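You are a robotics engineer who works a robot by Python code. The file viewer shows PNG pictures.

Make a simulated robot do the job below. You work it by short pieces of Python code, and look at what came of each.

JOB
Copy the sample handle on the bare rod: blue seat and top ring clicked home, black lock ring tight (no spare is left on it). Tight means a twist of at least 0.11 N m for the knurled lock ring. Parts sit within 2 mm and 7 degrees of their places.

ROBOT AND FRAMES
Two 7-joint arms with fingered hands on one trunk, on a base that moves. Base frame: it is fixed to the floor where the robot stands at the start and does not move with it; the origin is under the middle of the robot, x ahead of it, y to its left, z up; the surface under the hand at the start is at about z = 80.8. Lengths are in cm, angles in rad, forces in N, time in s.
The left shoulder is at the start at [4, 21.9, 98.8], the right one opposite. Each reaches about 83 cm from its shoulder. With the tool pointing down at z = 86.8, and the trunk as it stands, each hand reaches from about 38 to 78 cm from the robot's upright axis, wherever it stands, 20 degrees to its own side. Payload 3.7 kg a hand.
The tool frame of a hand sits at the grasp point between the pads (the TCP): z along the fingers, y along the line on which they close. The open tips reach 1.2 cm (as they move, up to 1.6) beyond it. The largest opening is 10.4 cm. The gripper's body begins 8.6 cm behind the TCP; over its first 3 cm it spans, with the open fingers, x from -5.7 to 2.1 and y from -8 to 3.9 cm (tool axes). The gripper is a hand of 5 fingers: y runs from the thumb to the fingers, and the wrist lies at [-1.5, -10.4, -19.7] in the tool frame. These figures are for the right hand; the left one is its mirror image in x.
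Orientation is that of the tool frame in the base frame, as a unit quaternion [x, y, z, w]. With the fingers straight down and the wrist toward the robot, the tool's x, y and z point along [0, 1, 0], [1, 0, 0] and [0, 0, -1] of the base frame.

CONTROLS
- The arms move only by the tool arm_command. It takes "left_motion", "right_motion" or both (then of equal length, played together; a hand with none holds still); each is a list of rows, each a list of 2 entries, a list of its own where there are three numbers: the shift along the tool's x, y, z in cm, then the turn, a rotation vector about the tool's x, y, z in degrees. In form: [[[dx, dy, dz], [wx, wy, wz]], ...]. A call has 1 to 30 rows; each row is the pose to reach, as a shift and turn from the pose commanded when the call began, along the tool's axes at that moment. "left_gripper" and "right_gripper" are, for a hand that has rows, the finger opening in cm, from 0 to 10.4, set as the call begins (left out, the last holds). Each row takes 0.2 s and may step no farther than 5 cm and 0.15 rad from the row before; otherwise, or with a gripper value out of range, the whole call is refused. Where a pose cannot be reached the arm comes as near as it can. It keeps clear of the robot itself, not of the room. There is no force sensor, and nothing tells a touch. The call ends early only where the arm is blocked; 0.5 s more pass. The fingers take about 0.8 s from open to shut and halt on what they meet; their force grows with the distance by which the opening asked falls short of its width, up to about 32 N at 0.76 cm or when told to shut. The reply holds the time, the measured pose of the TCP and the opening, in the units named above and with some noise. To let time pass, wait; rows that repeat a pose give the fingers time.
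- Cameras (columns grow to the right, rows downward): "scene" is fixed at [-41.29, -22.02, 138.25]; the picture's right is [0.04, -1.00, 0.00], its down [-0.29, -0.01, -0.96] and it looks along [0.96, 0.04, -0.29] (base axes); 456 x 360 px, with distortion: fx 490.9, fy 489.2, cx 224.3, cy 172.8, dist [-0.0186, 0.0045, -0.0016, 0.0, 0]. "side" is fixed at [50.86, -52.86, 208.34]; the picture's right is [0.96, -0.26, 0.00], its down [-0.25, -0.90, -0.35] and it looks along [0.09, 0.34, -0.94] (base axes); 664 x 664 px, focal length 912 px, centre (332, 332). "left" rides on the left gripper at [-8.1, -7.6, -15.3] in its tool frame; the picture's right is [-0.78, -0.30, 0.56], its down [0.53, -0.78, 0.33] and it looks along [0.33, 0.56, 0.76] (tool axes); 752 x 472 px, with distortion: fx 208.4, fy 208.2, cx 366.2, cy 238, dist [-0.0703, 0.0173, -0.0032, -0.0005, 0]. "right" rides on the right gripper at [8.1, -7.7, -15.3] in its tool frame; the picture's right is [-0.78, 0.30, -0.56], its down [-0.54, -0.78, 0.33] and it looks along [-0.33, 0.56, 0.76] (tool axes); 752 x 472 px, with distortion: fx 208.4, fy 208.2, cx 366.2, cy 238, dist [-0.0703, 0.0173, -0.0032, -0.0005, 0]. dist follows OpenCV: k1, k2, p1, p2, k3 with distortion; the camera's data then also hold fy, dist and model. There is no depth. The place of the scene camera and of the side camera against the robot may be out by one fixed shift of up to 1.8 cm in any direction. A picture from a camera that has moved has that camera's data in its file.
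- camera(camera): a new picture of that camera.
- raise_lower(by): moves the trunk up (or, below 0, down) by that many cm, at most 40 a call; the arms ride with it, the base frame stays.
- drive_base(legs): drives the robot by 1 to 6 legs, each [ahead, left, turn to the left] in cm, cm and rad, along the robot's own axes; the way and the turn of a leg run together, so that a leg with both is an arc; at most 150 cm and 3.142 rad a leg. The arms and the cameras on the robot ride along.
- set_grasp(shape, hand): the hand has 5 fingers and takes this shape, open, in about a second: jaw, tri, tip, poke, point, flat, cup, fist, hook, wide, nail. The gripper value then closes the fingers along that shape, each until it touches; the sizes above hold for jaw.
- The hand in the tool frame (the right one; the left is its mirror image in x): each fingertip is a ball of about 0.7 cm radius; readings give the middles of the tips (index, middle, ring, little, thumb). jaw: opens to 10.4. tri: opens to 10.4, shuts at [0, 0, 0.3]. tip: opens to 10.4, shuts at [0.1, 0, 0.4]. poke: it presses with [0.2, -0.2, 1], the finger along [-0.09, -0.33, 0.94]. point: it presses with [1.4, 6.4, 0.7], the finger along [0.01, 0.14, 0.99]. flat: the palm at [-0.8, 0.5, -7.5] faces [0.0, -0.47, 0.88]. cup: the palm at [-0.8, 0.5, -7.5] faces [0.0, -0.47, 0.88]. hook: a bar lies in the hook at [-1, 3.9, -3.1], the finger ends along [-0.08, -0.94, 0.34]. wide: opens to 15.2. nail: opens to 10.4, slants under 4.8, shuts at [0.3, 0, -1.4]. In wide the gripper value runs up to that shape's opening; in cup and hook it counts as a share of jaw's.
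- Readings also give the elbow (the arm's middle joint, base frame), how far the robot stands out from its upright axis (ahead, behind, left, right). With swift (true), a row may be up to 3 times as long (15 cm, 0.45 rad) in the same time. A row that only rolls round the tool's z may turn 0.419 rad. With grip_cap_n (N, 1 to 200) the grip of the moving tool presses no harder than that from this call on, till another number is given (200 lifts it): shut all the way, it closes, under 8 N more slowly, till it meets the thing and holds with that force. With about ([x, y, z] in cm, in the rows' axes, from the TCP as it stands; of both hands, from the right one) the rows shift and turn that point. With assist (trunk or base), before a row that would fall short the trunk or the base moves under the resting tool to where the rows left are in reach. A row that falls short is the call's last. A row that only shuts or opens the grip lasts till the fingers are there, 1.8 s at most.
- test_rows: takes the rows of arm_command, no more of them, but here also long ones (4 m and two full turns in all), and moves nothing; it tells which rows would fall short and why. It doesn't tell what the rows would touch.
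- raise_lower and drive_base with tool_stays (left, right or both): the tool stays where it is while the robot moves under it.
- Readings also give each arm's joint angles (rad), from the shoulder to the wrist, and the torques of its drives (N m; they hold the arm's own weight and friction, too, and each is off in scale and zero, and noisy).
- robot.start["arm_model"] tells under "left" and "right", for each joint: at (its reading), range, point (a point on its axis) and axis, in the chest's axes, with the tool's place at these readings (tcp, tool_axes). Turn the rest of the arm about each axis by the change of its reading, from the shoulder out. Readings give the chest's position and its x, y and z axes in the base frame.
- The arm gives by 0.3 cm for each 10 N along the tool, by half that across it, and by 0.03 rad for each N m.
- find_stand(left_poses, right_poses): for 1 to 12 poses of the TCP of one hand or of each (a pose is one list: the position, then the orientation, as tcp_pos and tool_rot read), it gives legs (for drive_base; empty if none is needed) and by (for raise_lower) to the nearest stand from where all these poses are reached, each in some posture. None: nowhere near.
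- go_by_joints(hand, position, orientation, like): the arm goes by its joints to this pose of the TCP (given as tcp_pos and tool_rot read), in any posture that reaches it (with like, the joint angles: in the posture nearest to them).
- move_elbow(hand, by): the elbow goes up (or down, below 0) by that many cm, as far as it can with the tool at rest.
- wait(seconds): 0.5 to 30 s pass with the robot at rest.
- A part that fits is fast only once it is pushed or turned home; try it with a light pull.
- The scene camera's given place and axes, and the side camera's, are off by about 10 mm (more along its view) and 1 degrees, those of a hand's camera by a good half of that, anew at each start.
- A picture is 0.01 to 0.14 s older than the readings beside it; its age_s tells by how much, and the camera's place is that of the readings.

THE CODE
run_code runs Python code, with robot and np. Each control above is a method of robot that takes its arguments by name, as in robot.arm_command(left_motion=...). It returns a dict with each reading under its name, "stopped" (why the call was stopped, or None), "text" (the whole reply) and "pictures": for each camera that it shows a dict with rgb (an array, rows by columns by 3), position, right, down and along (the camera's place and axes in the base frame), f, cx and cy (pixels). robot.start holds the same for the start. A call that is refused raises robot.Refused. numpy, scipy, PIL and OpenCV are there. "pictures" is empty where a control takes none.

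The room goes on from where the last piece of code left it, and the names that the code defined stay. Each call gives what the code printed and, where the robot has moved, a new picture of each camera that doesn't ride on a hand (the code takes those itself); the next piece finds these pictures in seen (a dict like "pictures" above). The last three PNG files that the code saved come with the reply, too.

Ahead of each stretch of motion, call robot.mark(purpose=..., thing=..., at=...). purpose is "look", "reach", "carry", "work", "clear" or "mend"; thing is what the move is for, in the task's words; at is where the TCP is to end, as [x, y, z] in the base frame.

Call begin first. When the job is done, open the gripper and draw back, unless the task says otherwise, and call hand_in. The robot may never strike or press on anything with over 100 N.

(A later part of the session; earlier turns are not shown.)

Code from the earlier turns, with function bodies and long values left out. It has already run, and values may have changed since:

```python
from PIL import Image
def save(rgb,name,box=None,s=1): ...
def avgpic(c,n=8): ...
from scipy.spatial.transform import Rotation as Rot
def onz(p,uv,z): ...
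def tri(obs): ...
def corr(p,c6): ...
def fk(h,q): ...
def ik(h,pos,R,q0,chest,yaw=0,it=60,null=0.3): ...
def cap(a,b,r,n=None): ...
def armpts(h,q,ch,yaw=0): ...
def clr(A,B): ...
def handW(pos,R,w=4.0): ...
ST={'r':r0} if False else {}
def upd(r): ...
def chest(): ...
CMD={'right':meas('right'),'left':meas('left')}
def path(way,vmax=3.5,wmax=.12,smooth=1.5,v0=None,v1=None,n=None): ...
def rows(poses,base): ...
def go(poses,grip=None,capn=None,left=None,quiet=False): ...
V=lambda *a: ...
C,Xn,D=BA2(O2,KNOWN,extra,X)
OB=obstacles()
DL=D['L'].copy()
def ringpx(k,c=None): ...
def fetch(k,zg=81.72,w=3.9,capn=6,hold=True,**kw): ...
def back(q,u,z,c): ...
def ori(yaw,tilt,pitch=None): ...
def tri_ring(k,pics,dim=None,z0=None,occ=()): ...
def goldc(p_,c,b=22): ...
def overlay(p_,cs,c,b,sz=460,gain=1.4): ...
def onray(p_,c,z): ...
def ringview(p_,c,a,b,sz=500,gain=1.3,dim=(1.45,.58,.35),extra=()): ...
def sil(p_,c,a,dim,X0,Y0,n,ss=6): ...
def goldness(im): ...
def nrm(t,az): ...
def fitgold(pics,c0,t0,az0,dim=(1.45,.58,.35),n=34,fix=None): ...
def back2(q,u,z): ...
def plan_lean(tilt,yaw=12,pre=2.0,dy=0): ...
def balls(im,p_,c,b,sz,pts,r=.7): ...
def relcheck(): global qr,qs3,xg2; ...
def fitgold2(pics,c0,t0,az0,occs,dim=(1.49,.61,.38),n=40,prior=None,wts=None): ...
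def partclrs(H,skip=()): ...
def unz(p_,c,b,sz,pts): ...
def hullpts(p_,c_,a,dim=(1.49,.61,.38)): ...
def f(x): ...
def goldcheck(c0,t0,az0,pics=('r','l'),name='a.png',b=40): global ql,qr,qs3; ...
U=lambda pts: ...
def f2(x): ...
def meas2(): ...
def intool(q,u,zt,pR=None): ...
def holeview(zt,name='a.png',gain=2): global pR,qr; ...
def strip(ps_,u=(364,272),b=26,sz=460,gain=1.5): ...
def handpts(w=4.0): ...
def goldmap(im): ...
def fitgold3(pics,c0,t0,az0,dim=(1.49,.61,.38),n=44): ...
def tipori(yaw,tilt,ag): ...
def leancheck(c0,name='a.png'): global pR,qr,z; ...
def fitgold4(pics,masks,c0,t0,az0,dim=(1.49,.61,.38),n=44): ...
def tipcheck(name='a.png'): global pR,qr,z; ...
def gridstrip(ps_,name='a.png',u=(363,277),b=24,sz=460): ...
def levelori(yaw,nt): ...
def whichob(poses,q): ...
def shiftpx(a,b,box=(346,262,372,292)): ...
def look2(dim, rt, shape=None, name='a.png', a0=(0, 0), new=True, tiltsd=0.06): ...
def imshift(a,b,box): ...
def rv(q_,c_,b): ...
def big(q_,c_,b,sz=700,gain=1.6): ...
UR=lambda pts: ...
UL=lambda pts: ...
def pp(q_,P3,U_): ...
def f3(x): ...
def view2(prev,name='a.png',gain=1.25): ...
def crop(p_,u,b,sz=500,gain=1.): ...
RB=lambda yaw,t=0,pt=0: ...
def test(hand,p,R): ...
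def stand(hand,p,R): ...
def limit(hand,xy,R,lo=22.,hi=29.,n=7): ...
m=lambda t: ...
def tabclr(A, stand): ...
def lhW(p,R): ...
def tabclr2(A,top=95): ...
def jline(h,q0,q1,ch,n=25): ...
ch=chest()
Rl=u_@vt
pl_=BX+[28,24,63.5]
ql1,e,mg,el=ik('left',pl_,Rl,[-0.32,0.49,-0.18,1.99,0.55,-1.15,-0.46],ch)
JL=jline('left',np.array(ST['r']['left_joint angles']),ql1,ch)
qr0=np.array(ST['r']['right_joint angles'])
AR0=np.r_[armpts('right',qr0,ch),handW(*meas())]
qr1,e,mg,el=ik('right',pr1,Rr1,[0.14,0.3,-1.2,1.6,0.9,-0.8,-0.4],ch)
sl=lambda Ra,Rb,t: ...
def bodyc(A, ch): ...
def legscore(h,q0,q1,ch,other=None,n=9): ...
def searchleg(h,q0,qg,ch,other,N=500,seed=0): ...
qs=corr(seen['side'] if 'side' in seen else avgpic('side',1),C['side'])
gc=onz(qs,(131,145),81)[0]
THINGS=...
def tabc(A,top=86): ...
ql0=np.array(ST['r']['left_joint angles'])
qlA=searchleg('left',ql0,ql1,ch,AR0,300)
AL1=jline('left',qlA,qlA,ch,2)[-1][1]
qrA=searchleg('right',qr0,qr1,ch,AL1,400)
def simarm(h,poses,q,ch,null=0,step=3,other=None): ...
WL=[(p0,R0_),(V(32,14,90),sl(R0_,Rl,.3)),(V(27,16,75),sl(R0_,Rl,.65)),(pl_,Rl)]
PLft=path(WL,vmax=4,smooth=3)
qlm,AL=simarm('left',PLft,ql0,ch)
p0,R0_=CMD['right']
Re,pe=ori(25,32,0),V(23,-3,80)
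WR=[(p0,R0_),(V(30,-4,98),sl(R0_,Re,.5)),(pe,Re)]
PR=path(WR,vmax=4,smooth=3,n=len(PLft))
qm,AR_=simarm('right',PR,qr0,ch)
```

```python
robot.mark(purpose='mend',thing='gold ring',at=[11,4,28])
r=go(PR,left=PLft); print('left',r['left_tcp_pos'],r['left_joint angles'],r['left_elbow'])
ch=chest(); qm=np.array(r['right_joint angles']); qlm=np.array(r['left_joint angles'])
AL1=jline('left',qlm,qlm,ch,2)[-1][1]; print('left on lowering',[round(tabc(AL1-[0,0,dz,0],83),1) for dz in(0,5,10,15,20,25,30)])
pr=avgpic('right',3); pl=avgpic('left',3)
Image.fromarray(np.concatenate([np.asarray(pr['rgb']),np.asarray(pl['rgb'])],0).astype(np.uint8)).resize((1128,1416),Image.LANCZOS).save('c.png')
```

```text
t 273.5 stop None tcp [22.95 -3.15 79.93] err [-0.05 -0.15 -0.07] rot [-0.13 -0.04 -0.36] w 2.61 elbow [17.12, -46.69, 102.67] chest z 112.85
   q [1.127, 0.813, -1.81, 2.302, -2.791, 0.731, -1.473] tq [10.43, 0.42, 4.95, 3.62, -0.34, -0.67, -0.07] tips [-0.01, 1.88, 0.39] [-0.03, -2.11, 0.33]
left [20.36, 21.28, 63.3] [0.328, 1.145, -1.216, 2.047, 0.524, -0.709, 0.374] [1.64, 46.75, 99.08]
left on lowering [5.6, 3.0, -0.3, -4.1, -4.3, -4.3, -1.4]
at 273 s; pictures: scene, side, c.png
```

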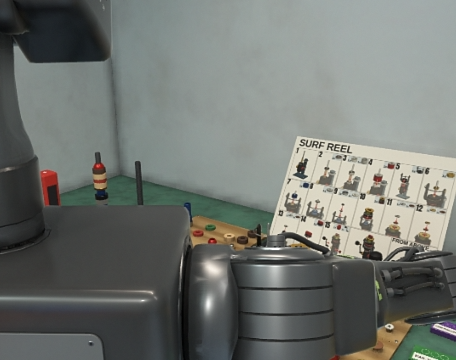

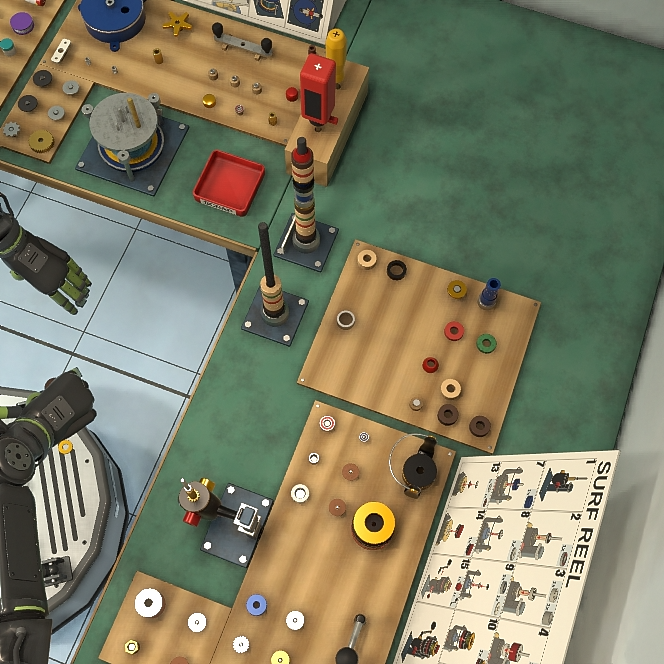

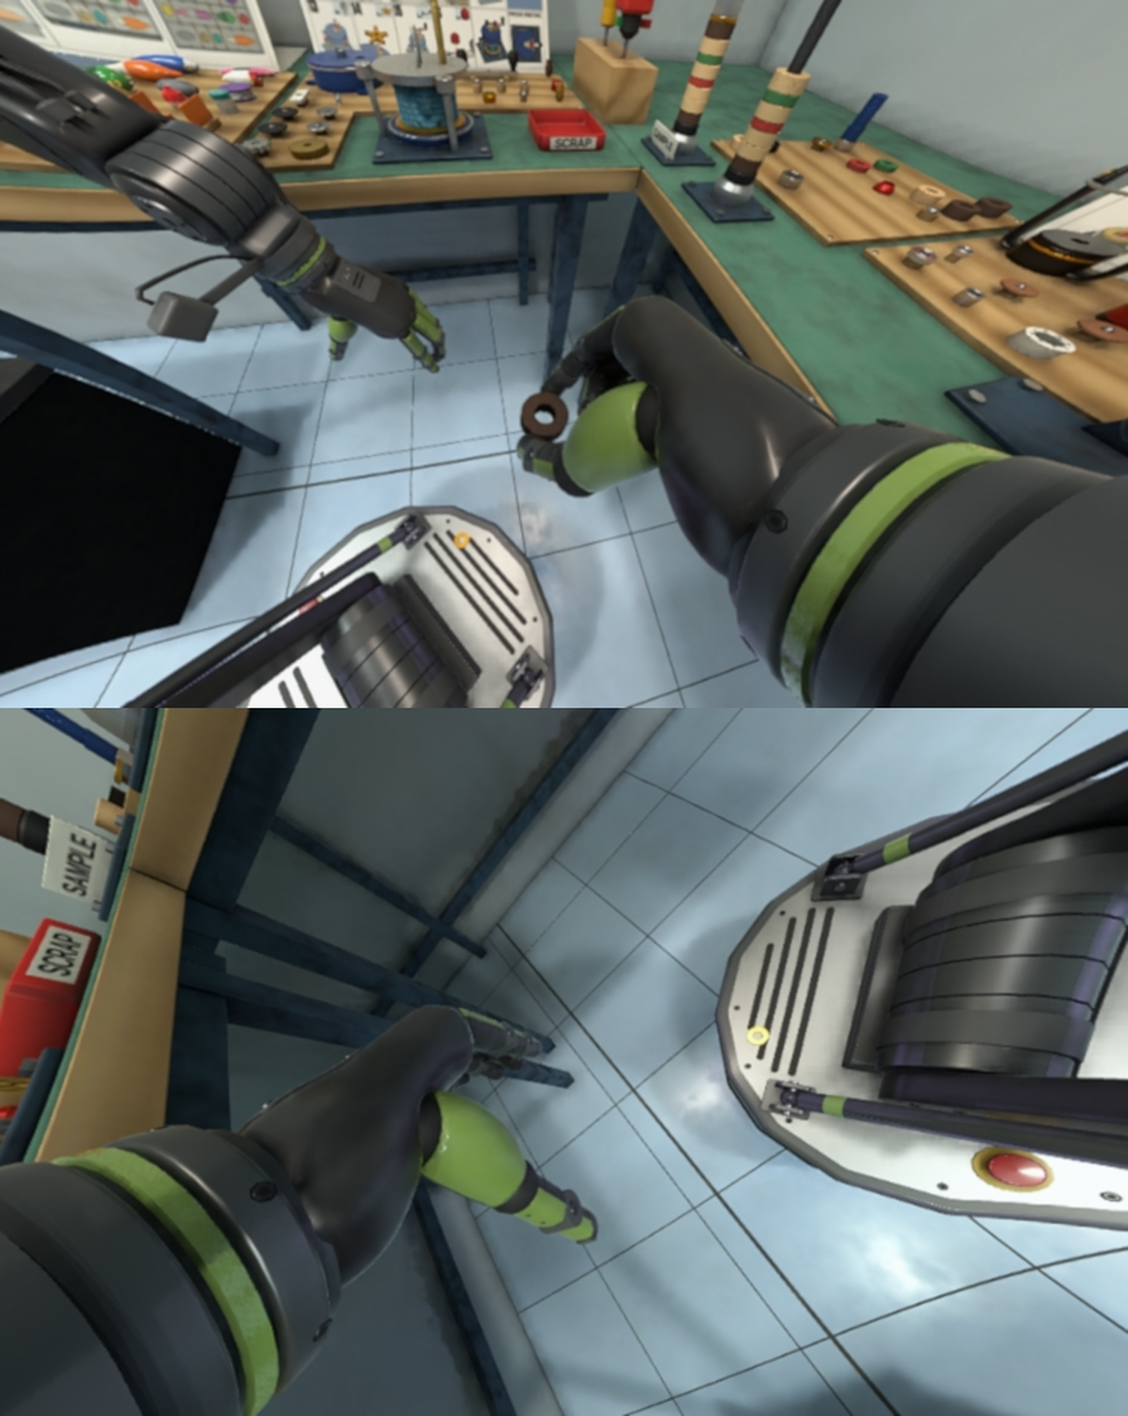

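```python
qr=corr(pr,C['right']); ql=corr(pl,C['left']+DL)
print(np.round(qr['position'],1),np.round(ql['position'],1))
for u in ((183,301),(160,298),(120,415),(0,447),(37,250),(0,218),(0,270)):
    print(u,[np.round(onz(qr,u,z)[0]).tolist() for z in(0,20,40,60)])
print(np.round(onz(qr,(0,113),80)),np.round(onz(qr,(427,113),80)))
def goldpx(p_,u0,b=12):
    im=np.asarray(p_['rgb'],float); u=np.round(u0).astype(int); s=im[u[1]-b:u[1]+b+1,u[0]-b:u[0]+b+1]; w=np.clip((s[...,0]+s[...,1])/2-s[...,2]-25,0,None); yy,xx=np.mgrid[-b:b+1,-b:b+1]
    return u+np.array([(w*xx).sum(),(w*yy).sum()])/w.sum()
ur=goldpx(pr,(308,360)); ul=goldpx(pl,(505,218)); qs=corr(avgpic('side',4),C['side']); us=goldpx(qs,(66,447))
print(ur,ul,us); print(tri([(qr,ur),(ql,ul)])); print(tri([(qs,us),(ql,ul)])); print(tri([(qs,us),(ql,ul),(qr,ur)]))
im=np.asarray(pr['rgb'],float); save(255*(im/255)**.45,'a.png',(0,150,300,472),4)
```

```text
[16.6 -7.7 97.3] [11.  18.  79.6]
(183, 301) [[-16.0, 69.0, 0.0], [-9.0, 54.0, 20.0], [-3.0, 38.0, 40.0], [4.0, 22.0, 60.0]]
(160, 298) [[-23.0, 78.0, 0.0], [-15.0, 61.0, 20.0], [-7.0, 43.0, 40.0], [1.0, 25.0, 60.0]]
(120, 415) [[-47.0, 43.0, 0.0], [-34.0, 33.0, 20.0], [-21.0, 22.0, 40.0], [-8.0, 12.0, 60.0]]
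(0, 447) [[-68.0, 60.0, 0.0], [-51.0, 46.0, 20.0], [-33.0, 32.0, 40.0], [-16.0, 18.0, 60.0]]
(37, 250) [[-55.0, 147.0, 0.0], [-40.0, 115.0, 20.0], [-26.0, 84.0, 40.0], [-11.0, 52.0, 60.0]]
(0, 218) [[-62.0, 184.0, 0.0], [-46.0, 144.0, 20.0], [-30.0, 105.0, 40.0], [-14.0, 66.0, 60.0]]
(0, 270) [[-65.0, 142.0, 0.0], [-49.0, 111.0, 20.0], [-32.0, 81.0, 40.0], [-15.0, 50.0, 60.0]]
[[ 5. 51. 80.]] [[56. 11. 80.]]
[307.405 359.675] [505.186 217.413] [ 64.642 446.485]
(array([11.085,  5.   , 25.502]), [array([ 0., -0.]), array([ 0., -0.])])
(array([11.028,  4.755, 24.59 ]), [array([ 0.3, -0.2]), array([ 0.4, -0.1])])
(array([11.039,  4.876, 24.81 ]), [array([-0., -1.]), array([0.2, 0.2]), array([0.6, 0.6])])
at 273 s; pictures: a.png
```

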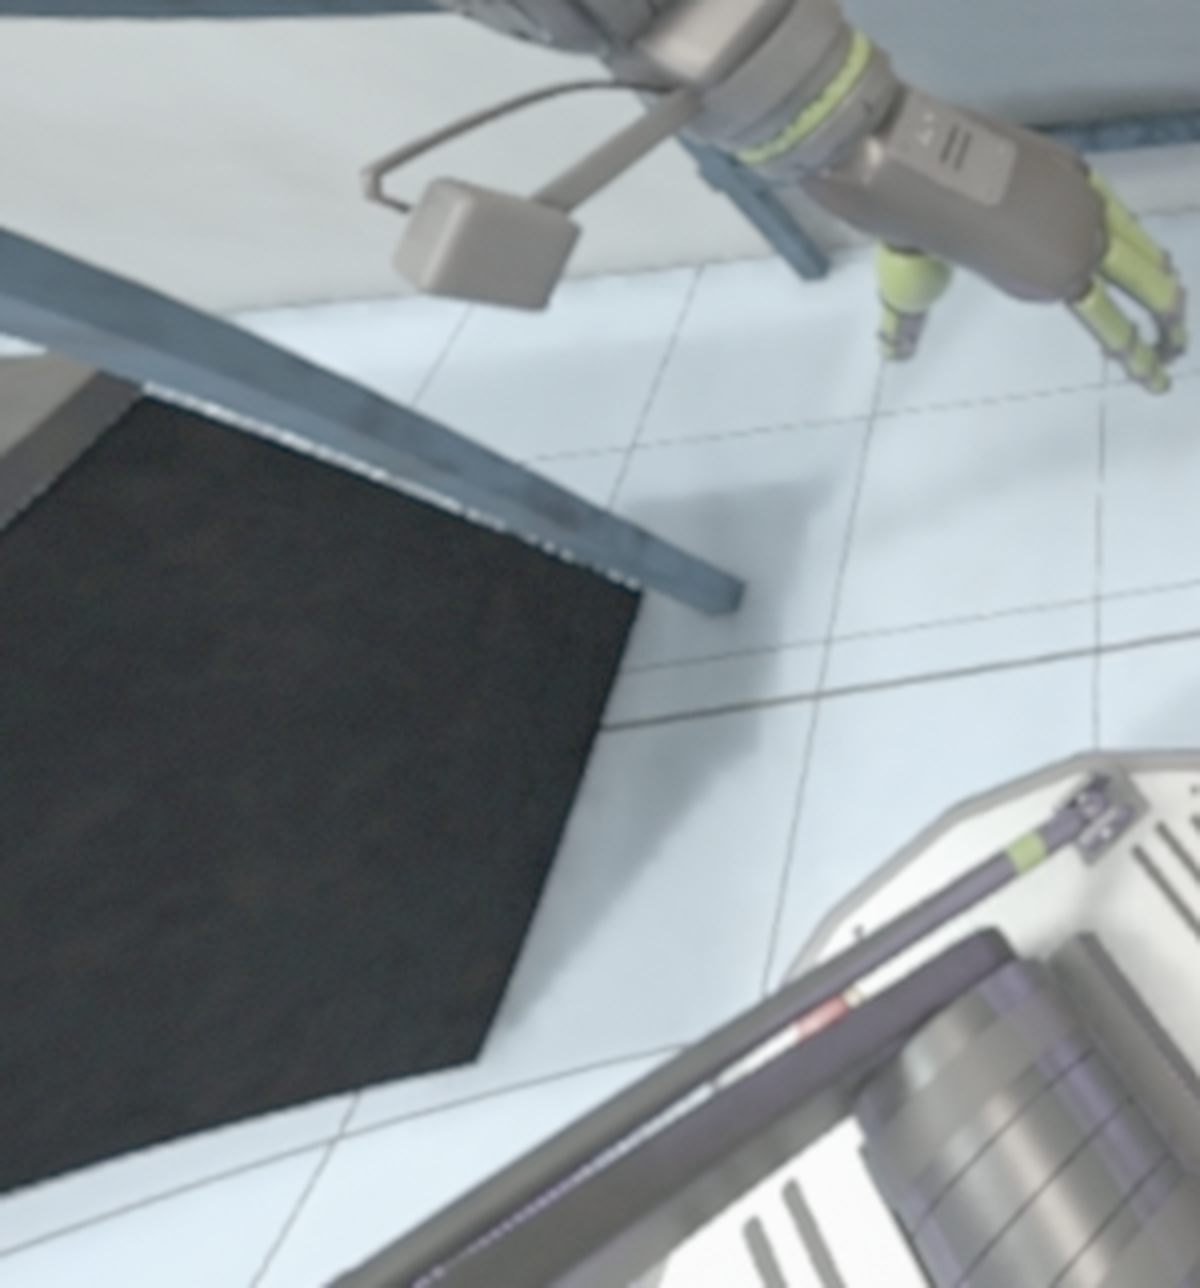

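```python
Rr1=ori(85,28,0); pr1=V(12.5,-1,63)
qr1,e,mg,el=ik('right',pr1,Rr1,[0.05,0.3,-0.75,1.65,1.0,-1.1,-0.7],ch,null=0); print(np.round(qr1,2),e,mg,el)
ALt=jline('left',ql1,ql1,ch,2)[-1][1]
J=jline('right',qm,qr1,ch,11); print([(np.round(p).tolist(),round(tabc(A,83),1),round(float(clr(A,ALt)),1)) for p,A in J])
print([round(tabc(J[-1][1]-[0,0,dz,0],83),1) for dz in(0,5,10,20,30)])
assert min(tabc(A,83) for p,A in J)>3
r=upd(robot.move_elbow(hand='left',by=-11)); print(r['stopped'],r['left_tcp_pos'],r['left_joint angles'],r['left_elbow'])
qlm=np.array(r['left_joint angles']); AL1=jline('left',qlm,qlm,ch,2)[-1][1]; lw=[round(tabc(AL1-[0,0,dz,0],83),1) for dz in(0,5,10,15,20,25,30)]; print('left on lowering',lw)
r=upd(robot.go_by_joints(hand='right',position=pr1.tolist(),orientation=Rot.from_matrix(Rr1).as_quat().tolist(),like=qr1.tolist())); print(r['text'])
CMD['right']=(pr1,Rr1)
```

```text
[ 0.12  0.3  -0.81  1.67  1.06 -1.32 -0.63] 3.509147863869517e-14 0.689851882478079 [  1.328 -32.83   82.567]
[([23.0, -3.0, 80.0], 10.7, 18.9), ([18.0, 2.0, 83.0], 10.1, 14.3), ([17.0, 6.0, 88.0], 7.7, 11.5), ([21.0, 8.0, 94.0], 5.4, 11.6), ([29.0, 8.0, 96.0], 3.7, 15.0), ([36.0, 5.0, 94.0], 2.8, 18.2), ([41.0, 1.0, 86.0], 3.1, 20.1), ([40.0, -3.0, 76.0], 2.6, 18.0), ([34.0, -4.0, 67.0], 7.0, 15.5), ([23.0, -3.0, 62.0], 9.0, 13.9), ([13.0, -1.0, 63.0], 9.2, 14.2)]
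[9.2, 9.2, 9.8, 15.0, 19.5]
Traceback (most recent call last):
  File "code198", line 6, in <module>
    assert min(tabc(A,83) for p,A in J)>3
           ^^^^^^^^^^^^^^^^^^^^^^^^^^^^^^
AssertionError
at 273 s; pictures: none, as the robot has not moved
```

```python
out=[]
for px,py,pz in ((12,3,63),(11,5,62),(11,5,58),(9,4,56)):
  for yw in (75,95,115):
    for q1_ in (-.25,0.,.25):
        Rr_=ori(yw,28,0); q,e,mg,el=ik('right',V(px,py,pz),Rr_,[q1_,0.3,-0.75-q1_*1.6,1.6,1.0,-1.1,-0.7],ch,null=0)
        if e>.1: continue
        J=jline('right',qm,q,ch,13); sc=legscore('right',qm,q,ch,ALt,13)
        out.append((min(tabc(A,83) for p,A in J),(px,py,pz),yw,q,np.round(sc[1:],1),round(mg,2),np.round(el)))
for o in sorted(out,key=lambda t:-t[0])[:12]: print(round(o[0],1),o[1],o[2],np.round(o[3],2),o[4:])
```

```text
2.9 (11, 5, 62) 115 [ 0.46  0.07 -1.21  1.29  1.26 -1.39 -0.88] (array([ 2.1,  6.3, 21.5,  2.9]), np.float64(0.47), array([ 11., -25.,  85.]))
2.9 (11, 5, 62) 115 [ 0.35  0.01 -1.03  1.29  1.1  -1.52 -0.93] (array([-0.8,  6.5, 21.8,  2.8]), np.float64(0.41), array([  8., -24.,  83.]))
2.9 (12, 3, 63) 115 [ 0.47  0.12 -1.19  1.35  1.28 -1.43 -0.88] (array([ 3.8,  8. , 20.9,  2.9]), np.float64(0.52), array([ 11., -27.,  85.]))
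2.8 (9, 4, 56) 115 [ 0.4   0.05 -1.24  1.12  1.25 -1.29 -1.03] (array([ 0.5,  8.5, 22.8,  2.6]), np.float64(0.45), array([  9., -24.,  84.]))
2.8 (11, 5, 58) 75 [ 0.03  0.15 -0.82  1.5   0.89 -1.1  -0.59] (array([-2.8,  9.5, 17.8,  0.6]), np.float64(0.55), array([ -1., -28.,  81.]))
2.8 (12, 3, 63) 75 [ 0.18  0.33 -1.    1.7   1.01 -1.07 -0.36] (array([ 1.8, 10.2, 16. ,  0.7]), np.float64(0.74), array([  3., -34.,  83.]))
2.8 (11, 5, 62) 75 [ 0.02  0.18 -0.82  1.66  0.86 -1.18 -0.47] (array([-2.4,  8.9, 18.3,  0.7]), np.float64(0.58), array([ -1., -29.,  82.]))
2.8 (9, 4, 56) 75 [-0.02  0.17 -0.82  1.48  0.9  -1.05 -0.65] (array([-3.4, 10.3, 17.6,  0.5]), np.float64(0.58), array([ -3., -29.,  81.]))
2.8 (11, 5, 62) 75 [ 0.16  0.28 -1.02  1.66  0.96 -1.04 -0.35] (array([ 0.2,  8.6, 16.4,  0.6]), np.float64(0.68), array([  2., -32.,  83.]))
2.7 (11, 5, 62) 95 [ 0.11  0.04 -0.78  1.49  0.89 -1.46 -0.78] (array([-3.1,  8.2, 19.5,  1.9]), np.float64(0.44), array([  1., -25.,  82.]))
2.7 (12, 3, 63) 75 [ 0.04  0.23 -0.79  1.7   0.91 -1.22 -0.48] (array([-0.8, 10.3, 17.8,  0.8]), np.float64(0.63), array([ -1., -31.,  82.]))
2.7 (9, 4, 56) 75 [ 0.11  0.27 -1.04  1.48  1.01 -0.91 -0.53] (array([-1.1, 10. , 16.1,  0.3]), np.float64(0.67), array([  1., -32.,  82.]))
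at 273 s; pictures: none, as the robot has not moved
```

```python
Rr1=ori(90,28,0); pr1=V(12.5,2.5,62)
qr1,e,mg,el=ik('right',pr1,Rr1,[0.3,0.25,-1.1,1.55,1.15,-1.15,-0.55],ch,null=0); print(np.round(qr1,2),e,mg,el)
J=jline('right',qm,qr1,ch,13); na=len(armpts('right',qm,ch))
print([(np.round(p).tolist(),round(tabc(A[:na],81.5),1),round(tabc(A[na:],83),1),round(float(clr(A,ALt)),1)) for p,A in J])
print([round(tabc(J[-1][1]-[0,0,dz,0],83),1) for dz in(0,5,10,20,30)])
assert min(tabc(A[:na],81.5) for p,A in J)>3.3 and min(tabc(A[na:],83) for p,A in J)>4
r=upd(robot.move_elbow(hand='left',by=-11)); print(r['stopped'],r['left_tcp_pos'],r['left_joint angles'],r['left_elbow'])
qlm=np.array(r['left_joint angles']); AL1=jline('left',qlm,qlm,ch,2)[-1][1]; lw=[round(tabc(AL1-[0,0,dz,0],83),1) for dz in(0,5,10,15,20,25,30)]; print('left on lowering',lw)
r=upd(robot.go_by_joints(hand='right',position=pr1.tolist(),orientation=Rot.from_matrix(Rr1).as_quat().tolist(),like=qr1.tolist())); print(r['text'])
CMD['right']=(pr1,Rr1)
```

```text
[ 0.32  0.28 -1.09  1.54  1.18 -1.17 -0.6 ] 4.2863236558381085e-14 0.682720260761412 [  7.037 -31.974  83.862]
[([23.0, -3.0, 80.0], 14.0, 10.7, 18.9), ([19.0, 1.0, 81.0], 12.3, 14.5, 15.8), ([17.0, 4.0, 84.0], 10.6, 14.9, 11.9), ([19.0, 7.0, 88.0], 8.8, 15.0, 11.1), ([23.0, 9.0, 91.0], 7.2, 12.8, 11.1), ([29.0, 9.0, 92.0], 5.7, 7.5, 13.8), ([35.0, 7.0, 90.0], 4.5, 4.5, 15.8), ([39.0, 5.0, 84.0], 3.9, 6.4, 16.6), ([40.0, 2.0, 77.0], 3.8, 5.6, 15.0), ([37.0, 0.0, 69.0], 4.3, 8.4, 13.0), ([30.0, -0.0, 63.0], 5.4, 12.4, 11.3), ([21.0, 1.0, 60.0], 7.0, 13.8, 10.4), ([12.0, 3.0, 62.0], 8.9, 15.6, 10.4)]
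[8.8, 8.7, 8.7, 11.7, 17.0]
None [20.29, 21.22, 63.4] [-0.328, 0.675, -0.246, 2.054, 0.62, -1.087, -0.319] [-9.86, 38.46, 88.32]
left on lowering [6.0, 5.8, 5.8, 6.5, 8.9, 12.4, 15.6]
Traceback (most recent call last):
  File "code200", line 9, in <module>
    r=upd(robot.go_by_joints(hand='right',position=pr1.tolist(),orientation=Rot.from_matrix(Rr1).as_quat().tolist(),like=qr1.tolist())); print(r['text'])
          ~~~~~~~~~~~~~~~~~~^^^^^^^^^^^^^^^^^^^^^^^^^^^^^^^^^^^^^^^^^^^^^^^^^^^^^^^^^^^^^^^^^^^^^^^^^^^^^^^^^^^^^^^^^^^^^^^^^^^^^^^^^^
Refused: it found no way there; nothing moved
at 275 s; pictures: scene, side
```

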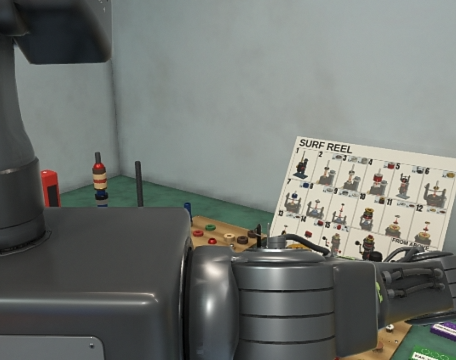

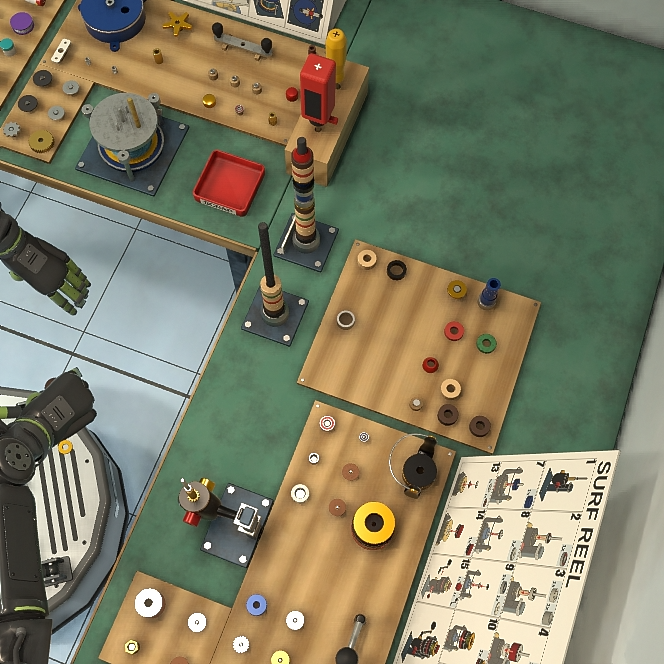

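```python
print(stand('right',pr1,Rr1))
def segdev(J):
    a,b=J[0][0],J[-1][0]; d=b-a
    return max(np.linalg.norm(p-a-d*np.clip((p-a)@d/(d@d),0,1)) for p,A in J)
AL1=jline('left',qlm,qlm,ch,2)[-1][1]
print(segdev(J))
out=[]
for px,py,pz in ((16,-2,62),(20,-3,62),(24,-4,62),(20,-6,58),(16,-6,56),(24,-6,64)):
  for yw,tl in ((60,0),(90,0),(90,28),(120,0),(120,28),(60,28)):
        Rr_=ori(yw,tl,0); q,e,mg,el=ik('right',V(px,py,pz),Rr_,[.35,0.33,-1.25,1.6,.8,-.9,-0.4],ch,null=0)
        if e>.1: continue
        J=jline('right',qm,q,ch,17)
        out.append((segdev(J),(px,py,pz),yw,tl,q,round(min(tabc(A[:na],81.5) for p,A in J),1),round(min(tabc(A[na:],83) for p,A in J),1),round(min(clr(A,AL1) for p,A in J),1),round(min(tabc(J[-1][1]-[0,0,dz,0],83) for dz in(0,5,10)),1),round(min(pz,80)-min(p[2] for p,A in J),1)))
for o in sorted(out,key=lambda t:t[0])[:16]: print(round(o[0],1),o[1:4],np.round(o[4],2),o[5:])
```

```text
([], 0.0)
18.502980531791863
12.1 ((16, -6, 56), 90, 0) [ 0.31  0.58 -1.29  1.69  0.89 -0.68 -0.68] (4.4, 4.9, np.float64(11.4), 5.2, np.float64(-0.0))
12.7 ((16, -6, 56), 60, 0) [ 0.01  0.54 -1.06  1.79  0.28 -0.68 -0.  ] (4.5, 7.8, np.float64(10.5), 12.0, np.float64(-0.0))
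13.4 ((20, -6, 58), 60, 0) [ 0.12  0.54 -1.05  1.79  0.39 -0.73 -0.03] (4.4, 6.5, np.float64(11.4), 9.5, np.float64(0.0))
14.1 ((20, -6, 58), 90, 0) [ 0.39  0.57 -1.25  1.66  1.   -0.75 -0.73] (4.2, 3.5, np.float64(12.2), 3.5, np.float64(-0.0))
14.2 ((16, -2, 62), 60, 28) [ 0.21  0.53 -1.04  1.74  1.07 -0.81 -0.2 ] (4.3, 5.5, np.float64(11.8), 7.5, np.float64(0.0))
15.0 ((20, -3, 62), 90, 0) [ 0.42  0.53 -1.23  1.77  0.91 -0.87 -0.58] (4.0, 5.0, np.float64(11.7), 3.5, np.float64(-0.0))
15.1 ((16, -2, 62), 90, 0) [ 0.34  0.53 -1.26  1.86  0.77 -0.87 -0.47] (4.1, 7.2, np.float64(10.9), 5.0, np.float64(0.0))
15.3 ((16, -2, 62), 120, 0) [ 0.56  0.45 -1.39  1.7   1.2  -1.02 -1.06] (3.7, 4.2, np.float64(11.2), 1.6, np.float64(-0.0))
15.6 ((16, -6, 56), 60, 28) [ 0.21  0.56 -1.08  1.53  1.3  -0.68 -0.5 ] (4.4, 3.0, np.float64(12.7), 6.5, np.float64(0.1))
16.0 ((16, -6, 56), 120, 0) [ 0.5   0.49 -1.41  1.53  1.29 -0.91 -1.29] (3.8, 2.0, np.float64(12.0), 2.3, np.float64(0.0))
16.5 ((20, -3, 62), 60, 0) [ 0.15  0.49 -1.07  1.9   0.34 -0.89  0.05] (4.2, 8.2, np.float64(10.9), 9.5, np.float64(-0.0))
16.5 ((24, -4, 62), 60, 0) [ 0.24  0.49 -1.05  1.82  0.47 -0.87 -0.03] (4.1, 6.1, np.float64(11.7), 7.4, np.float64(0.0))
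16.8 ((20, -3, 62), 60, 28) [ 0.3   0.52 -1.02  1.64  1.19 -0.84 -0.29] (4.1, 3.2, np.float64(12.7), 4.9, np.float64(0.2))
16.8 ((16, -2, 62), 60, 0) [ 0.06  0.48 -1.09  1.96  0.21 -0.91  0.1 ] (4.3, 10.1, np.float64(10.1), 11.9, np.float64(-0.0))
16.8 ((24, -6, 64), 60, 0) [ 0.25  0.56 -1.03  1.9   0.51 -0.9  -0.02] (4.4, 5.3, np.float64(12.1), 6.2, np.float64(0.0))
17.1 ((24, -6, 64), 90, 0) [ 0.5   0.59 -1.19  1.75  1.07 -0.9  -0.68] (4.1, 2.2, np.float64(12.9), 1.1, np.float64(-0.0))
at 275 s; pictures: scene, side
```

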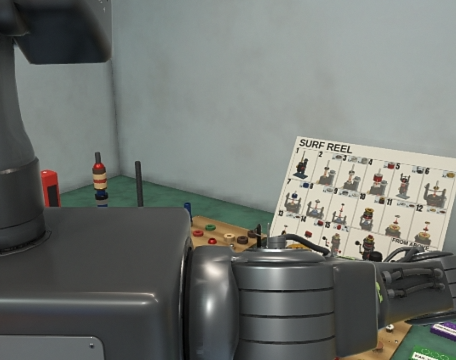

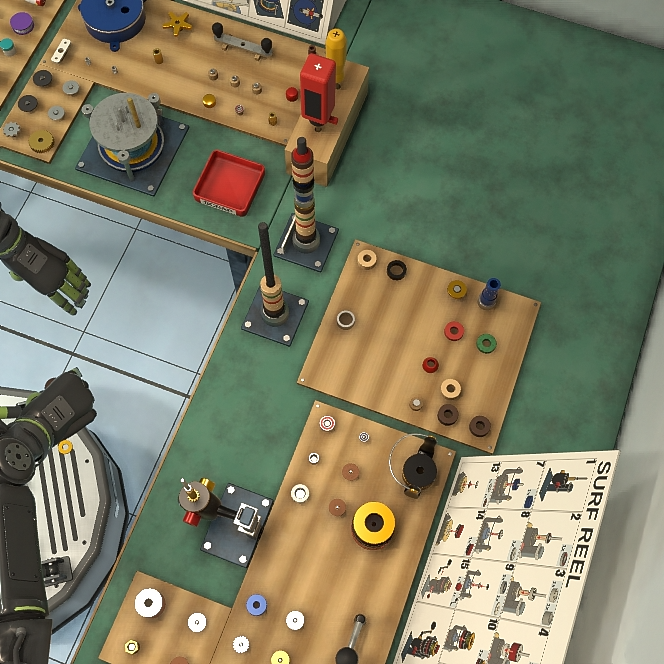

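```python
Rr1=ori(60,28,0); pr1=V(15,-2,61)
qr1,e,mg,el=ik('right',pr1,Rr1,[0.21,0.53,-1.04,1.74,1.07,-0.81,-0.2],ch,null=0); print(np.round(qr1,2),e,mg,el)
try:
    r=upd(robot.go_by_joints(hand='right',position=pr1.tolist(),orientation=Rot.from_matrix(Rr1).as_quat().tolist(),like=qr1.tolist())); print(r['text'])
    CMD['right']=(pr1,Rr1)
    pr=avgpic('right',3); pl=avgpic('left',3)
    Image.fromarray(np.concatenate([np.asarray(pr['rgb']),np.asarray(pl['rgb'])],0).astype(np.uint8)).resize((1128,1416),Image.LANCZOS).save('c.png')
except robot.Refused as ex: print('refused',ex)
```

```text
[ 0.19  0.53 -1.05  1.73  1.06 -0.78 -0.21] 3.632856031326803e-14 0.7859926250516021 [  2.589 -39.465  85.399]
refused it found no way there; nothing moved
at 275 s; pictures: scene, side
```

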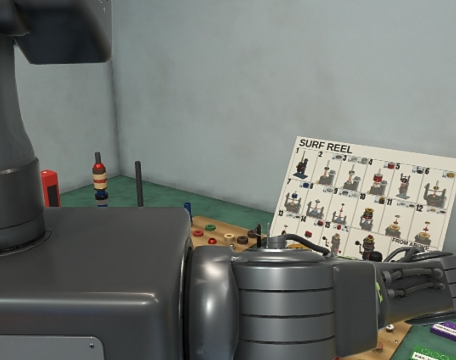

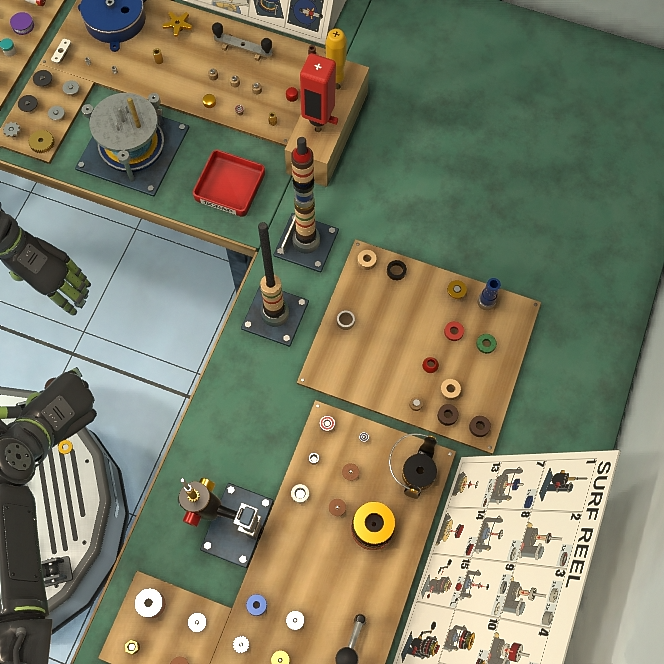

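```python
def pardev(J):
    a,b=J[0][0],J[-1][0]; return max(np.linalg.norm(p-a-(b-a)*s) for (p,A),s in zip(J,np.linspace(0,1,len(J))))
print(pardev(jline('right',qm,qr1,ch,17)))
out=[]
for px,py,pz in ((14,-4,58),(18,-6,58),(14,-8,56),(18,-10,56),(12,-4,54)):
  for yw,tl in ((45,0),(60,0),(75,0),(90,0),(45,20),(60,20),(30,28)):
      for q1_ in (0.05,.35):
        Rr_=ori(yw,tl,0); q,e,mg,el=ik('right',V(px,py,pz),Rr_,[q1_,0.5,-1.0-q1_*1.4,1.7,.3,-.7,0],ch,null=0)
        if e>.1 or q[5]>-.3: continue
        J=jline('right',qm,q,ch,13)
        out.append((pardev(J),(px,py,pz),yw,tl,q,round(min(tabc(A[:na],81.5) for p,A in J),1),round(min(tabc(A[na:],83) for p,A in J),1),round(min(clr(A,AL1) for p,A in J),1),round(min(tabc(J[-1][1]-[0,0,dz,0],83) for dz in(0,5,10)),1),round(min(bodyc(A[na:],ch) for p,A in J),1)))
out.sort(key=lambda t:t[0])
for o in out[:16]: print(round(o[0],1),o[1:4],np.round(o[4],2),o[5:])
```

```text
22.056593884474996
14.5 ((18, -10, 56), 60, 20) [ 0.6   0.72 -1.65  1.6   1.29 -0.31 -0.25] (3.3, 4.3, np.float64(13.4), -1.0, 3.9)
15.2 ((18, -10, 56), 90, 0) [ 0.74  0.67 -1.83  1.67  1.05 -0.36 -0.49] (3.7, 4.9, np.float64(12.4), -3.0, 2.0)
15.2 ((14, -8, 56), 60, 20) [ 0.44  0.71 -1.53  1.68  0.95 -0.37 -0.01] (5.0, 5.9, np.float64(12.5), 1.7, 0.2)
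15.8 ((12, -4, 54), 60, 20) [ 0.34  0.59 -1.48  1.61  0.79 -0.4   0.08] (4.4, 7.0, np.float64(10.1), 4.7, -1.8)
15.9 ((18, -10, 56), 45, 20) [ 0.3   0.74 -1.32  1.68  0.75 -0.37  0.25] (5.4, 4.9, np.float64(13.5), 3.8, 2.3)
16.1 ((14, -8, 56), 90, 0) [ 0.59  0.67 -1.72  1.74  0.78 -0.45 -0.32] (4.6, 6.7, np.float64(11.7), -0.5, -1.9)
16.2 ((18, -6, 58), 60, 20) [ 0.51  0.66 -1.49  1.66  1.04 -0.46 -0.04] (4.5, 5.2, np.float64(12.6), 0.7, 4.0)
16.3 ((14, -8, 56), 30, 28) [-0.03  0.69 -1.06  1.73  0.45 -0.33  0.56] (5.3, 6.9, np.float64(12.1), 10.6, -1.6)
16.4 ((12, -4, 54), 90, 0) [ 0.49  0.55 -1.68  1.67  0.64 -0.48 -0.24] (4.0, 8.1, np.float64(8.9), 2.3, -1.9)
16.7 ((18, -6, 58), 90, 0) [ 0.68  0.61 -1.71  1.72  0.92 -0.5  -0.37] (4.5, 5.7, np.float64(11.7), -1.8, 2.0)
16.7 ((14, -8, 56), 45, 20) [ 0.15  0.71 -1.24  1.75  0.53 -0.42  0.36] (5.3, 6.5, np.float64(12.2), 6.9, -1.2)
16.8 ((18, -10, 56), 75, 0) [ 0.48  0.72 -1.54  1.73  0.64 -0.45 -0.1 ] (5.0, 5.2, np.float64(12.9), 0.9, 0.1)
16.9 ((14, -4, 58), 60, 20) [ 0.38  0.64 -1.43  1.74  0.8  -0.51  0.1 ] (4.6, 6.9, np.float64(11.4), 3.4, 0.2)
17.0 ((12, -4, 54), 30, 28) [-0.1   0.55 -1.04  1.65  0.32 -0.34  0.58] (4.7, 8.0, np.float64(10.1), 14.2, -1.9)
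17.3 ((12, -4, 54), 45, 20) [ 0.07  0.58 -1.21  1.67  0.39 -0.44  0.4 ] (4.6, 7.7, np.float64(10.3), 10.3, -1.9)
17.4 ((18, -6, 58), 30, 28) [ 0.07  0.65 -1.06  1.74  0.52 -0.43  0.55] (5.0, 6.4, np.float64(12.0), 9.1, 2.1)
at 275 s; pictures: none, as the robot has not moved
```

```python
Rr1=ori(42,26,0); pr1=V(18,-6,58)
qr1,e,mg,el=ik('right',pr1,Rr1,[0.2,0.66,-1.2,1.7,0.75,-0.45,0.27],ch,null=0); J=jline('right',qm,qr1,ch,17)
print(np.round(qr1,2),e,mg,el,pardev(J),min(tabc(A[:na],81.5) for p,A in J),min(tabc(A[na:],83) for p,A in J),[round(tabc(J[-1][1]-[0,0,dz,0],83),1) for dz in(0,5,10,20)])
try:
    r=upd(robot.go_by_joints(hand='right',position=pr1.tolist(),orientation=Rot.from_matrix(Rr1).as_quat().tolist(),like=qr1.tolist())); print(r['text'])
    CMD['right']=(pr1,Rr1)
    pr=avgpic('right',3); pl=avgpic('left',3)
    Image.fromarray(np.concatenate([np.asarray(pr['rgb']),np.asarray(pl['rgb'])],0).astype(np.uint8)).resize((1128,1416),Image.LANCZOS).save('c.png')
except robot.Refused as ex: print('refused',ex)
```

```text
[ 0.24  0.67 -1.22  1.7   0.81 -0.44  0.25] 1.2840246461466052e-14 0.8141503848832989 [  3.28  -43.064  87.815] 16.968136972317062 4.932484770466418 5.471356303869037 [6.3, 5.4, 5.4, 6.9]
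refused it found no way there; nothing moved
at 275 s; pictures: scene, side
```

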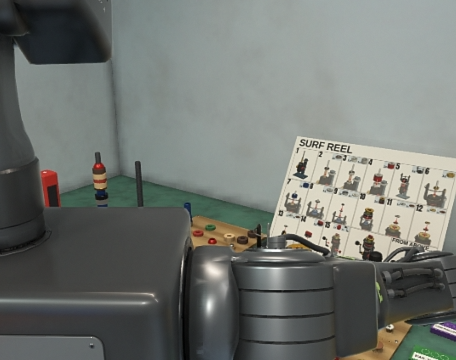

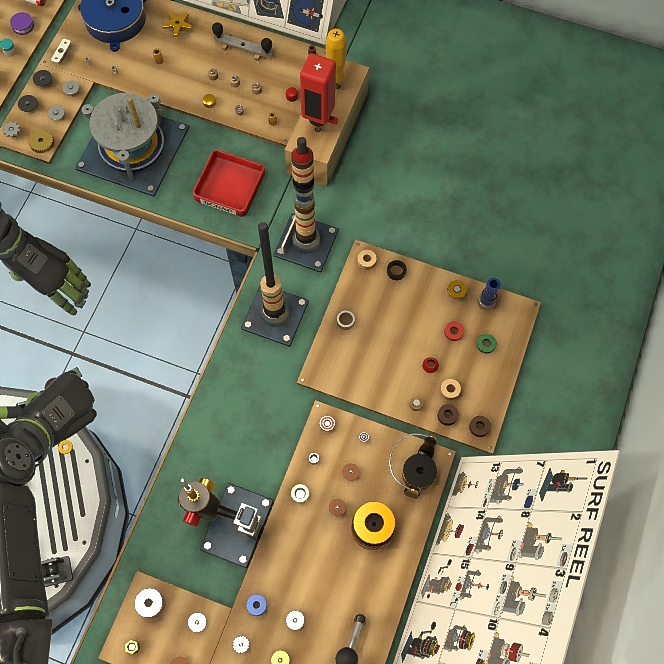

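```python
for s in np.linspace(0,1,11):
    q=qm+(qr1-qm)*s; p,R,_,_=fk('right',q); p=p+ch
    print('%.1f'%s,np.round(p),'z',np.round(R[:,2],2),'cam',np.round(p+R@V(8.1,-7.7,-15.3)),stand('right',p,R))
print(test('right',pr1,Rr1))
```

```text
0.0 [23. -3. 80.] z [-0.22  0.48 -0.85] cam [16. -7. 97.] ([], 0.0)
0.1 [19. -1. 80.] z [-0.48  0.67 -0.57] cam [20. -7. 97.] ([], 0.0)
0.2 [17.  2. 81.] z [-0.5   0.85 -0.2 ] cam [25. -8. 95.] ([], 0.0)
0.3 [18.  4. 84.] z [-0.27  0.95  0.14] cam [ 28. -10.  91.] ([], 0.0)
0.4 [22.  5. 84.] z [0.12 0.95 0.29] cam [ 29. -13.  85.] ([], 0.0)
0.5 [26.  4. 83.] z [0.52 0.82 0.22] cam [ 27. -15.  79.] ([], 0.0)
0.6 [29.  2. 79.] z [ 0.78  0.62 -0.06] cam [ 23. -16.  74.] ([], 0.0)
0.7 [31. -1. 73.] z [ 0.8   0.4  -0.45] cam [ 18. -15.  72.] ([], 0.0)
0.8 [29. -4. 66.] z [ 0.55  0.25 -0.79] cam [ 14. -14.  72.] ([], 0.0)
0.9 [24. -5. 61.] z [ 0.14  0.22 -0.96] cam [ 11. -12.  74.] ([], 0.0)
1.0 [18. -6. 58.] z [-0.29  0.33 -0.9 ] cam [ 12. -11.  75.] ([], 0.0)
every row is in reach
right fingertips at the last pose, as now bent (base frame): [[19.3, -4.6, 57.6], [19.8, -8.6, 62.4], [20.9, -10.0, 62.3], [21.6, -11.1, 62.3], [16.3, -7.3, 57.7]]
at 275 s; pictures: scene, side
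```

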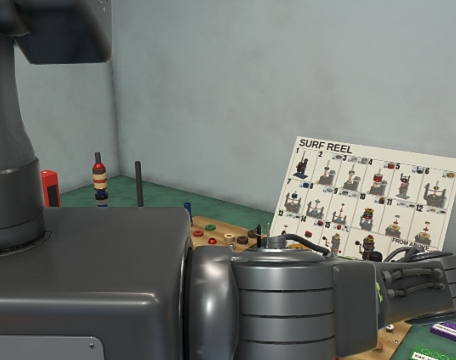

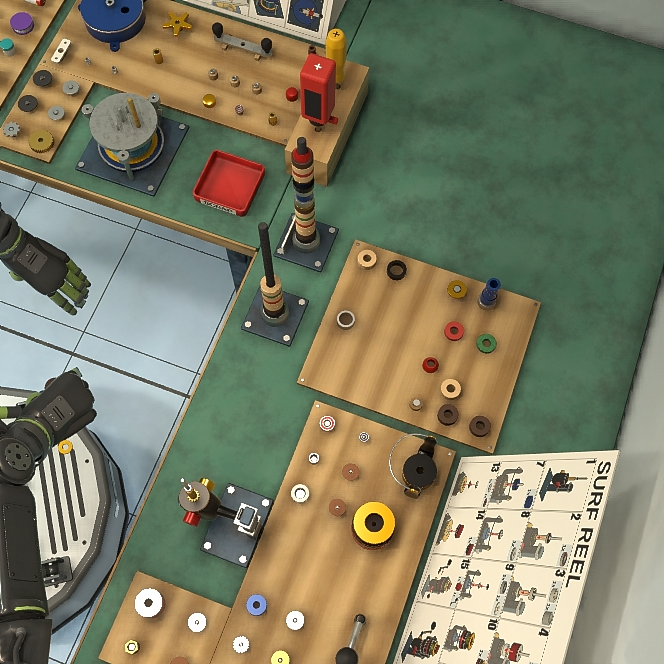

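```python
def gbj(h,q,ch):
    p,R,_,_=fk(h,q); p=p+ch
    try:
        r=upd(robot.go_by_joints(hand=h,position=p.tolist(),orientation=Rot.from_matrix(R).as_quat().tolist(),like=np.array(q).tolist())); CMD[h]=(p,R)
        print('ok',r['clock'],r['stopped'],r[h+'_tcp_pos'],r[h+'_joint angles'],r[h+'_elbow']); return True
    except robot.Refused as ex: print('refused',ex); return False
qF=ik('right',V(15,-2,61),ori(60,28,0),[0.15,0.45,-.95,1.74,1.0,-0.85,-0.25],ch,null=0)[0]; print(np.round(qF,2))
qH=np.array([.5,.55,-1.35,2.0,-.7,-.35,-.8])
for a,b in((qm,qH),(qH,qF)):
    J=jline('right',a,b,ch,13); print(np.round(J[-1][0]),round(pardev(J),1),round(min(tabc(A[:na],81.5) for p,A in J),1),round(min(tabc(A[na:],83) for p,A in J),1),round(min(clr(A,AL1) for p,A in J),1),round(min(bodyc(A[na:],ch) for p,A in J),1))
```

```text
[ 0.12  0.49 -0.95  1.73  1.03 -0.85 -0.26]
[33.  5. 86.] 14.8 4.0 8.4 10.1 7.1
[15. -2. 61.] 9.6 4.2 9.3 13.7 2.9
at 275 s; pictures: none, as the robot has not moved
```

```python
if gbj('right',qH,ch):
    gbj('right',qF,ch)
    pr=avgpic('right',3); pl=avgpic('left',3)
    Image.fromarray(np.concatenate([np.asarray(pr['rgb']),np.asarray(pl['rgb'])],0).astype(np.uint8)).resize((1128,1416),Image.LANCZOS).save('c.png')
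```

```text
refused it found no way there; nothing moved
at 275 s; pictures: scene, side
```

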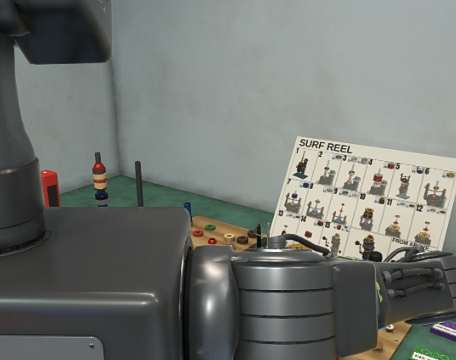

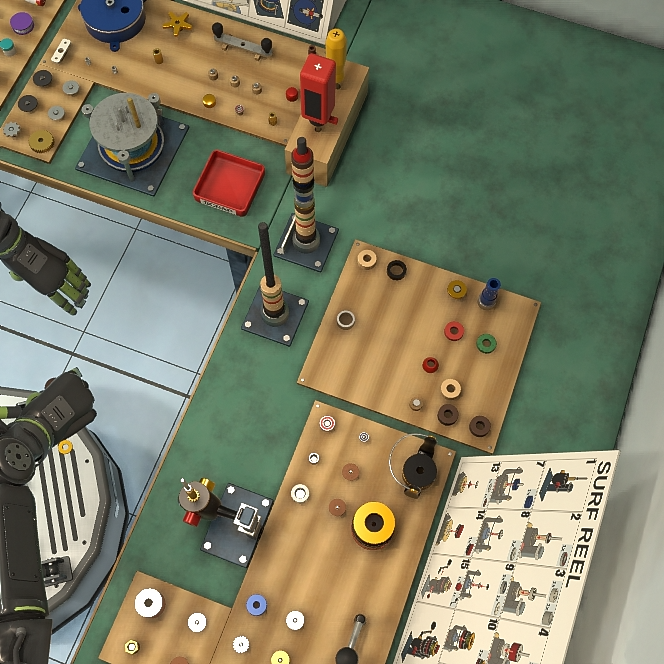

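```python
def qpath(qs,ch,h='right',wmax=.28,vmax=5.,acc=.12):
    from scipy.interpolate import CubicSpline
    qs=np.array(qs); s=np.linspace(0,1,len(qs)); ss=np.linspace(0,1,400); Q=CubicSpline(s,qs,bc_type='natural')(ss) if len(qs)>2 else qs[0]+np.outer(ss,qs[1]-qs[0])
    F=[fk(h,q)[:2] for q in Q]; Pp=np.array([f[0] for f in F])+ch; Rs=Rot.from_matrix(np.array([f[1] for f in F]))
    d=np.maximum(np.linalg.norm(np.diff(Pp,axis=0),axis=1)/vmax,(Rs[:-1].inv()*Rs[1:]).magnitude()/wmax); L=np.r_[0,np.cumsum(d)]
    v=np.minimum(1,np.minimum(np.sqrt(.06+2*.3*L),np.sqrt(.04+2*.3*(L[-1]-L)))); t=np.r_[0,np.cumsum(d/((v[1:]+v[:-1])/2))]
    N=int(np.ceil(t[-1])); idx=np.searchsorted(t,np.linspace(0,t[-1],N+1)[1:]-1e-9).clip(0,399)
    return [(Pp[i],Rs[i].as_matrix()) for i in idx],Q[idx]
def track(poses,q,ch,h='right',sub=3,start=None):
    out=[]; pa,Ra=start or CMD[h]
    for p,R in poses:
        for s in np.arange(1,sub+1)/sub: q,e,mg,el=ik(h,pa+(p-pa)*s,sl(Ra,R,s),q,ch,it=3,null=0)
        pa,Ra=p,R; out.append((q,e,mg,el))
    return out
for qs_ in ([qm,qF],[qm,qH,qF]):
    PP,QQ=qpath(qs_,ch); T_=track(PP,qm,ch); print(len(PP))
    for i in list(range(0,len(PP),3))+[len(PP)-1]:
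        q,e,mg,el=T_[i]; A=np.r_[armpts('right',q,ch),handW(*PP[i])]; print(i,np.round(PP[i][0]),np.round(q,2),'e %.1f'%e,np.round(el),round(tabc(A[:na],81.5),1),round(tabc(A[na:],83),1),round(clr(A,AL1),1))
```

```text
24
0 [22. -2. 80.] [ 1.12  0.8  -1.81  2.29 -2.72  0.7  -1.44] e 0.0 [ 17. -46. 102.] 13.8 11.5 18.3
3 [17.  3. 83.] [ 1.06  0.76 -1.77  2.22 -2.28  0.45 -1.21] e 0.0 [ 17. -45. 101.] 12.2 14.9 13.6
6 [19.  6. 89.] [ 1.02  0.71 -1.78  2.14 -1.72  0.12 -1.02] e 0.0 [ 18. -44.  99.] 10.9 14.8 12.0
9 [26.  7. 91.] [ 0.71  0.68 -1.46  2.06 -1.09  0.05 -1.03] e 0.0 [ 13. -43.  93.] 5.6 6.6 14.0
12 [34.  4. 86.] [ 0.59  0.64 -1.36  1.98 -0.74 -0.16 -0.7 ] e 0.0 [ 11. -42.  91.] 4.4 7.0 17.3
15 [36. -1. 76.] [ 0.53  0.62 -1.34  1.9  -0.32 -0.38 -0.39] e 0.0 [ 10. -42.  90.] 4.2 7.0 16.3
18 [30. -3. 66.] [ 0.5   0.61 -1.37  1.83  0.18 -0.52 -0.11] e 0.0 [ 10. -41.  89.] 4.3 11.0 15.3
21 [19. -3. 61.] [ 0.52  0.62 -1.48  1.75  0.83 -0.52  0.07] e 0.0 [ 10. -42.  90.] 4.2 12.5 15.0
23 [15. -2. 61.] [ 0.53  0.62 -1.52  1.73  1.1  -0.49  0.05] e 0.0 [ 10. -42.  90.] 4.2 13.2 15.4
24
0 [21. -2. 80.] [ 1.11  0.8  -1.81  2.29 -2.72  0.68 -1.44] e 0.0 [ 17. -46. 102.] 13.7 12.0 18.0
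3 [15.  4. 84.] [ 1.03  0.73 -1.77  2.23 -2.32  0.39 -1.21] e 0.0 [ 18. -45. 100.] 11.2 16.2 11.3
6 [17.  8. 91.] [ 0.91  0.66 -1.7   2.16 -1.93  0.08 -0.93] e 0.0 [ 17. -43.  97.] 8.3 17.0 10.1
9 [25.  9. 93.] [ 0.41  0.56 -1.2   2.08 -1.8   0.14 -0.56] e 0.0 [  8. -40.  88.] 4.9 9.7 12.1
12 [32.  5. 87.] [-0.07  0.2  -0.65  2.01 -2.2   0.46  0.16] e 0.0 [ -4. -30.  82.] 13.9 10.6 15.3
15 [34.  1. 75.] [-0.27 -0.16 -0.33  1.93 -2.53  0.8   0.73] e 0.0 [-10. -19.  82.] 13.1 9.9 13.4
18 [27. -2. 64.] [-0.31 -0.37 -0.08  1.85 -2.77  1.14  1.27] e 0.7 [-11. -13.  84.] 11.6 13.8 13.4
21 [18. -2. 61.] [-0.28 -0.37  0.03  1.76 -2.76  1.47  1.89] e 0.7 [-10. -13.  84.] 9.9 13.3 14.9
23 [15. -2. 61.] [-0.27 -0.37  0.07  1.73 -2.71  1.58  2.08] e 0.3 [-10. -13.  84.] 9.5 13.2 15.4
at 275 s; pictures: none, as the robot has not moved
```

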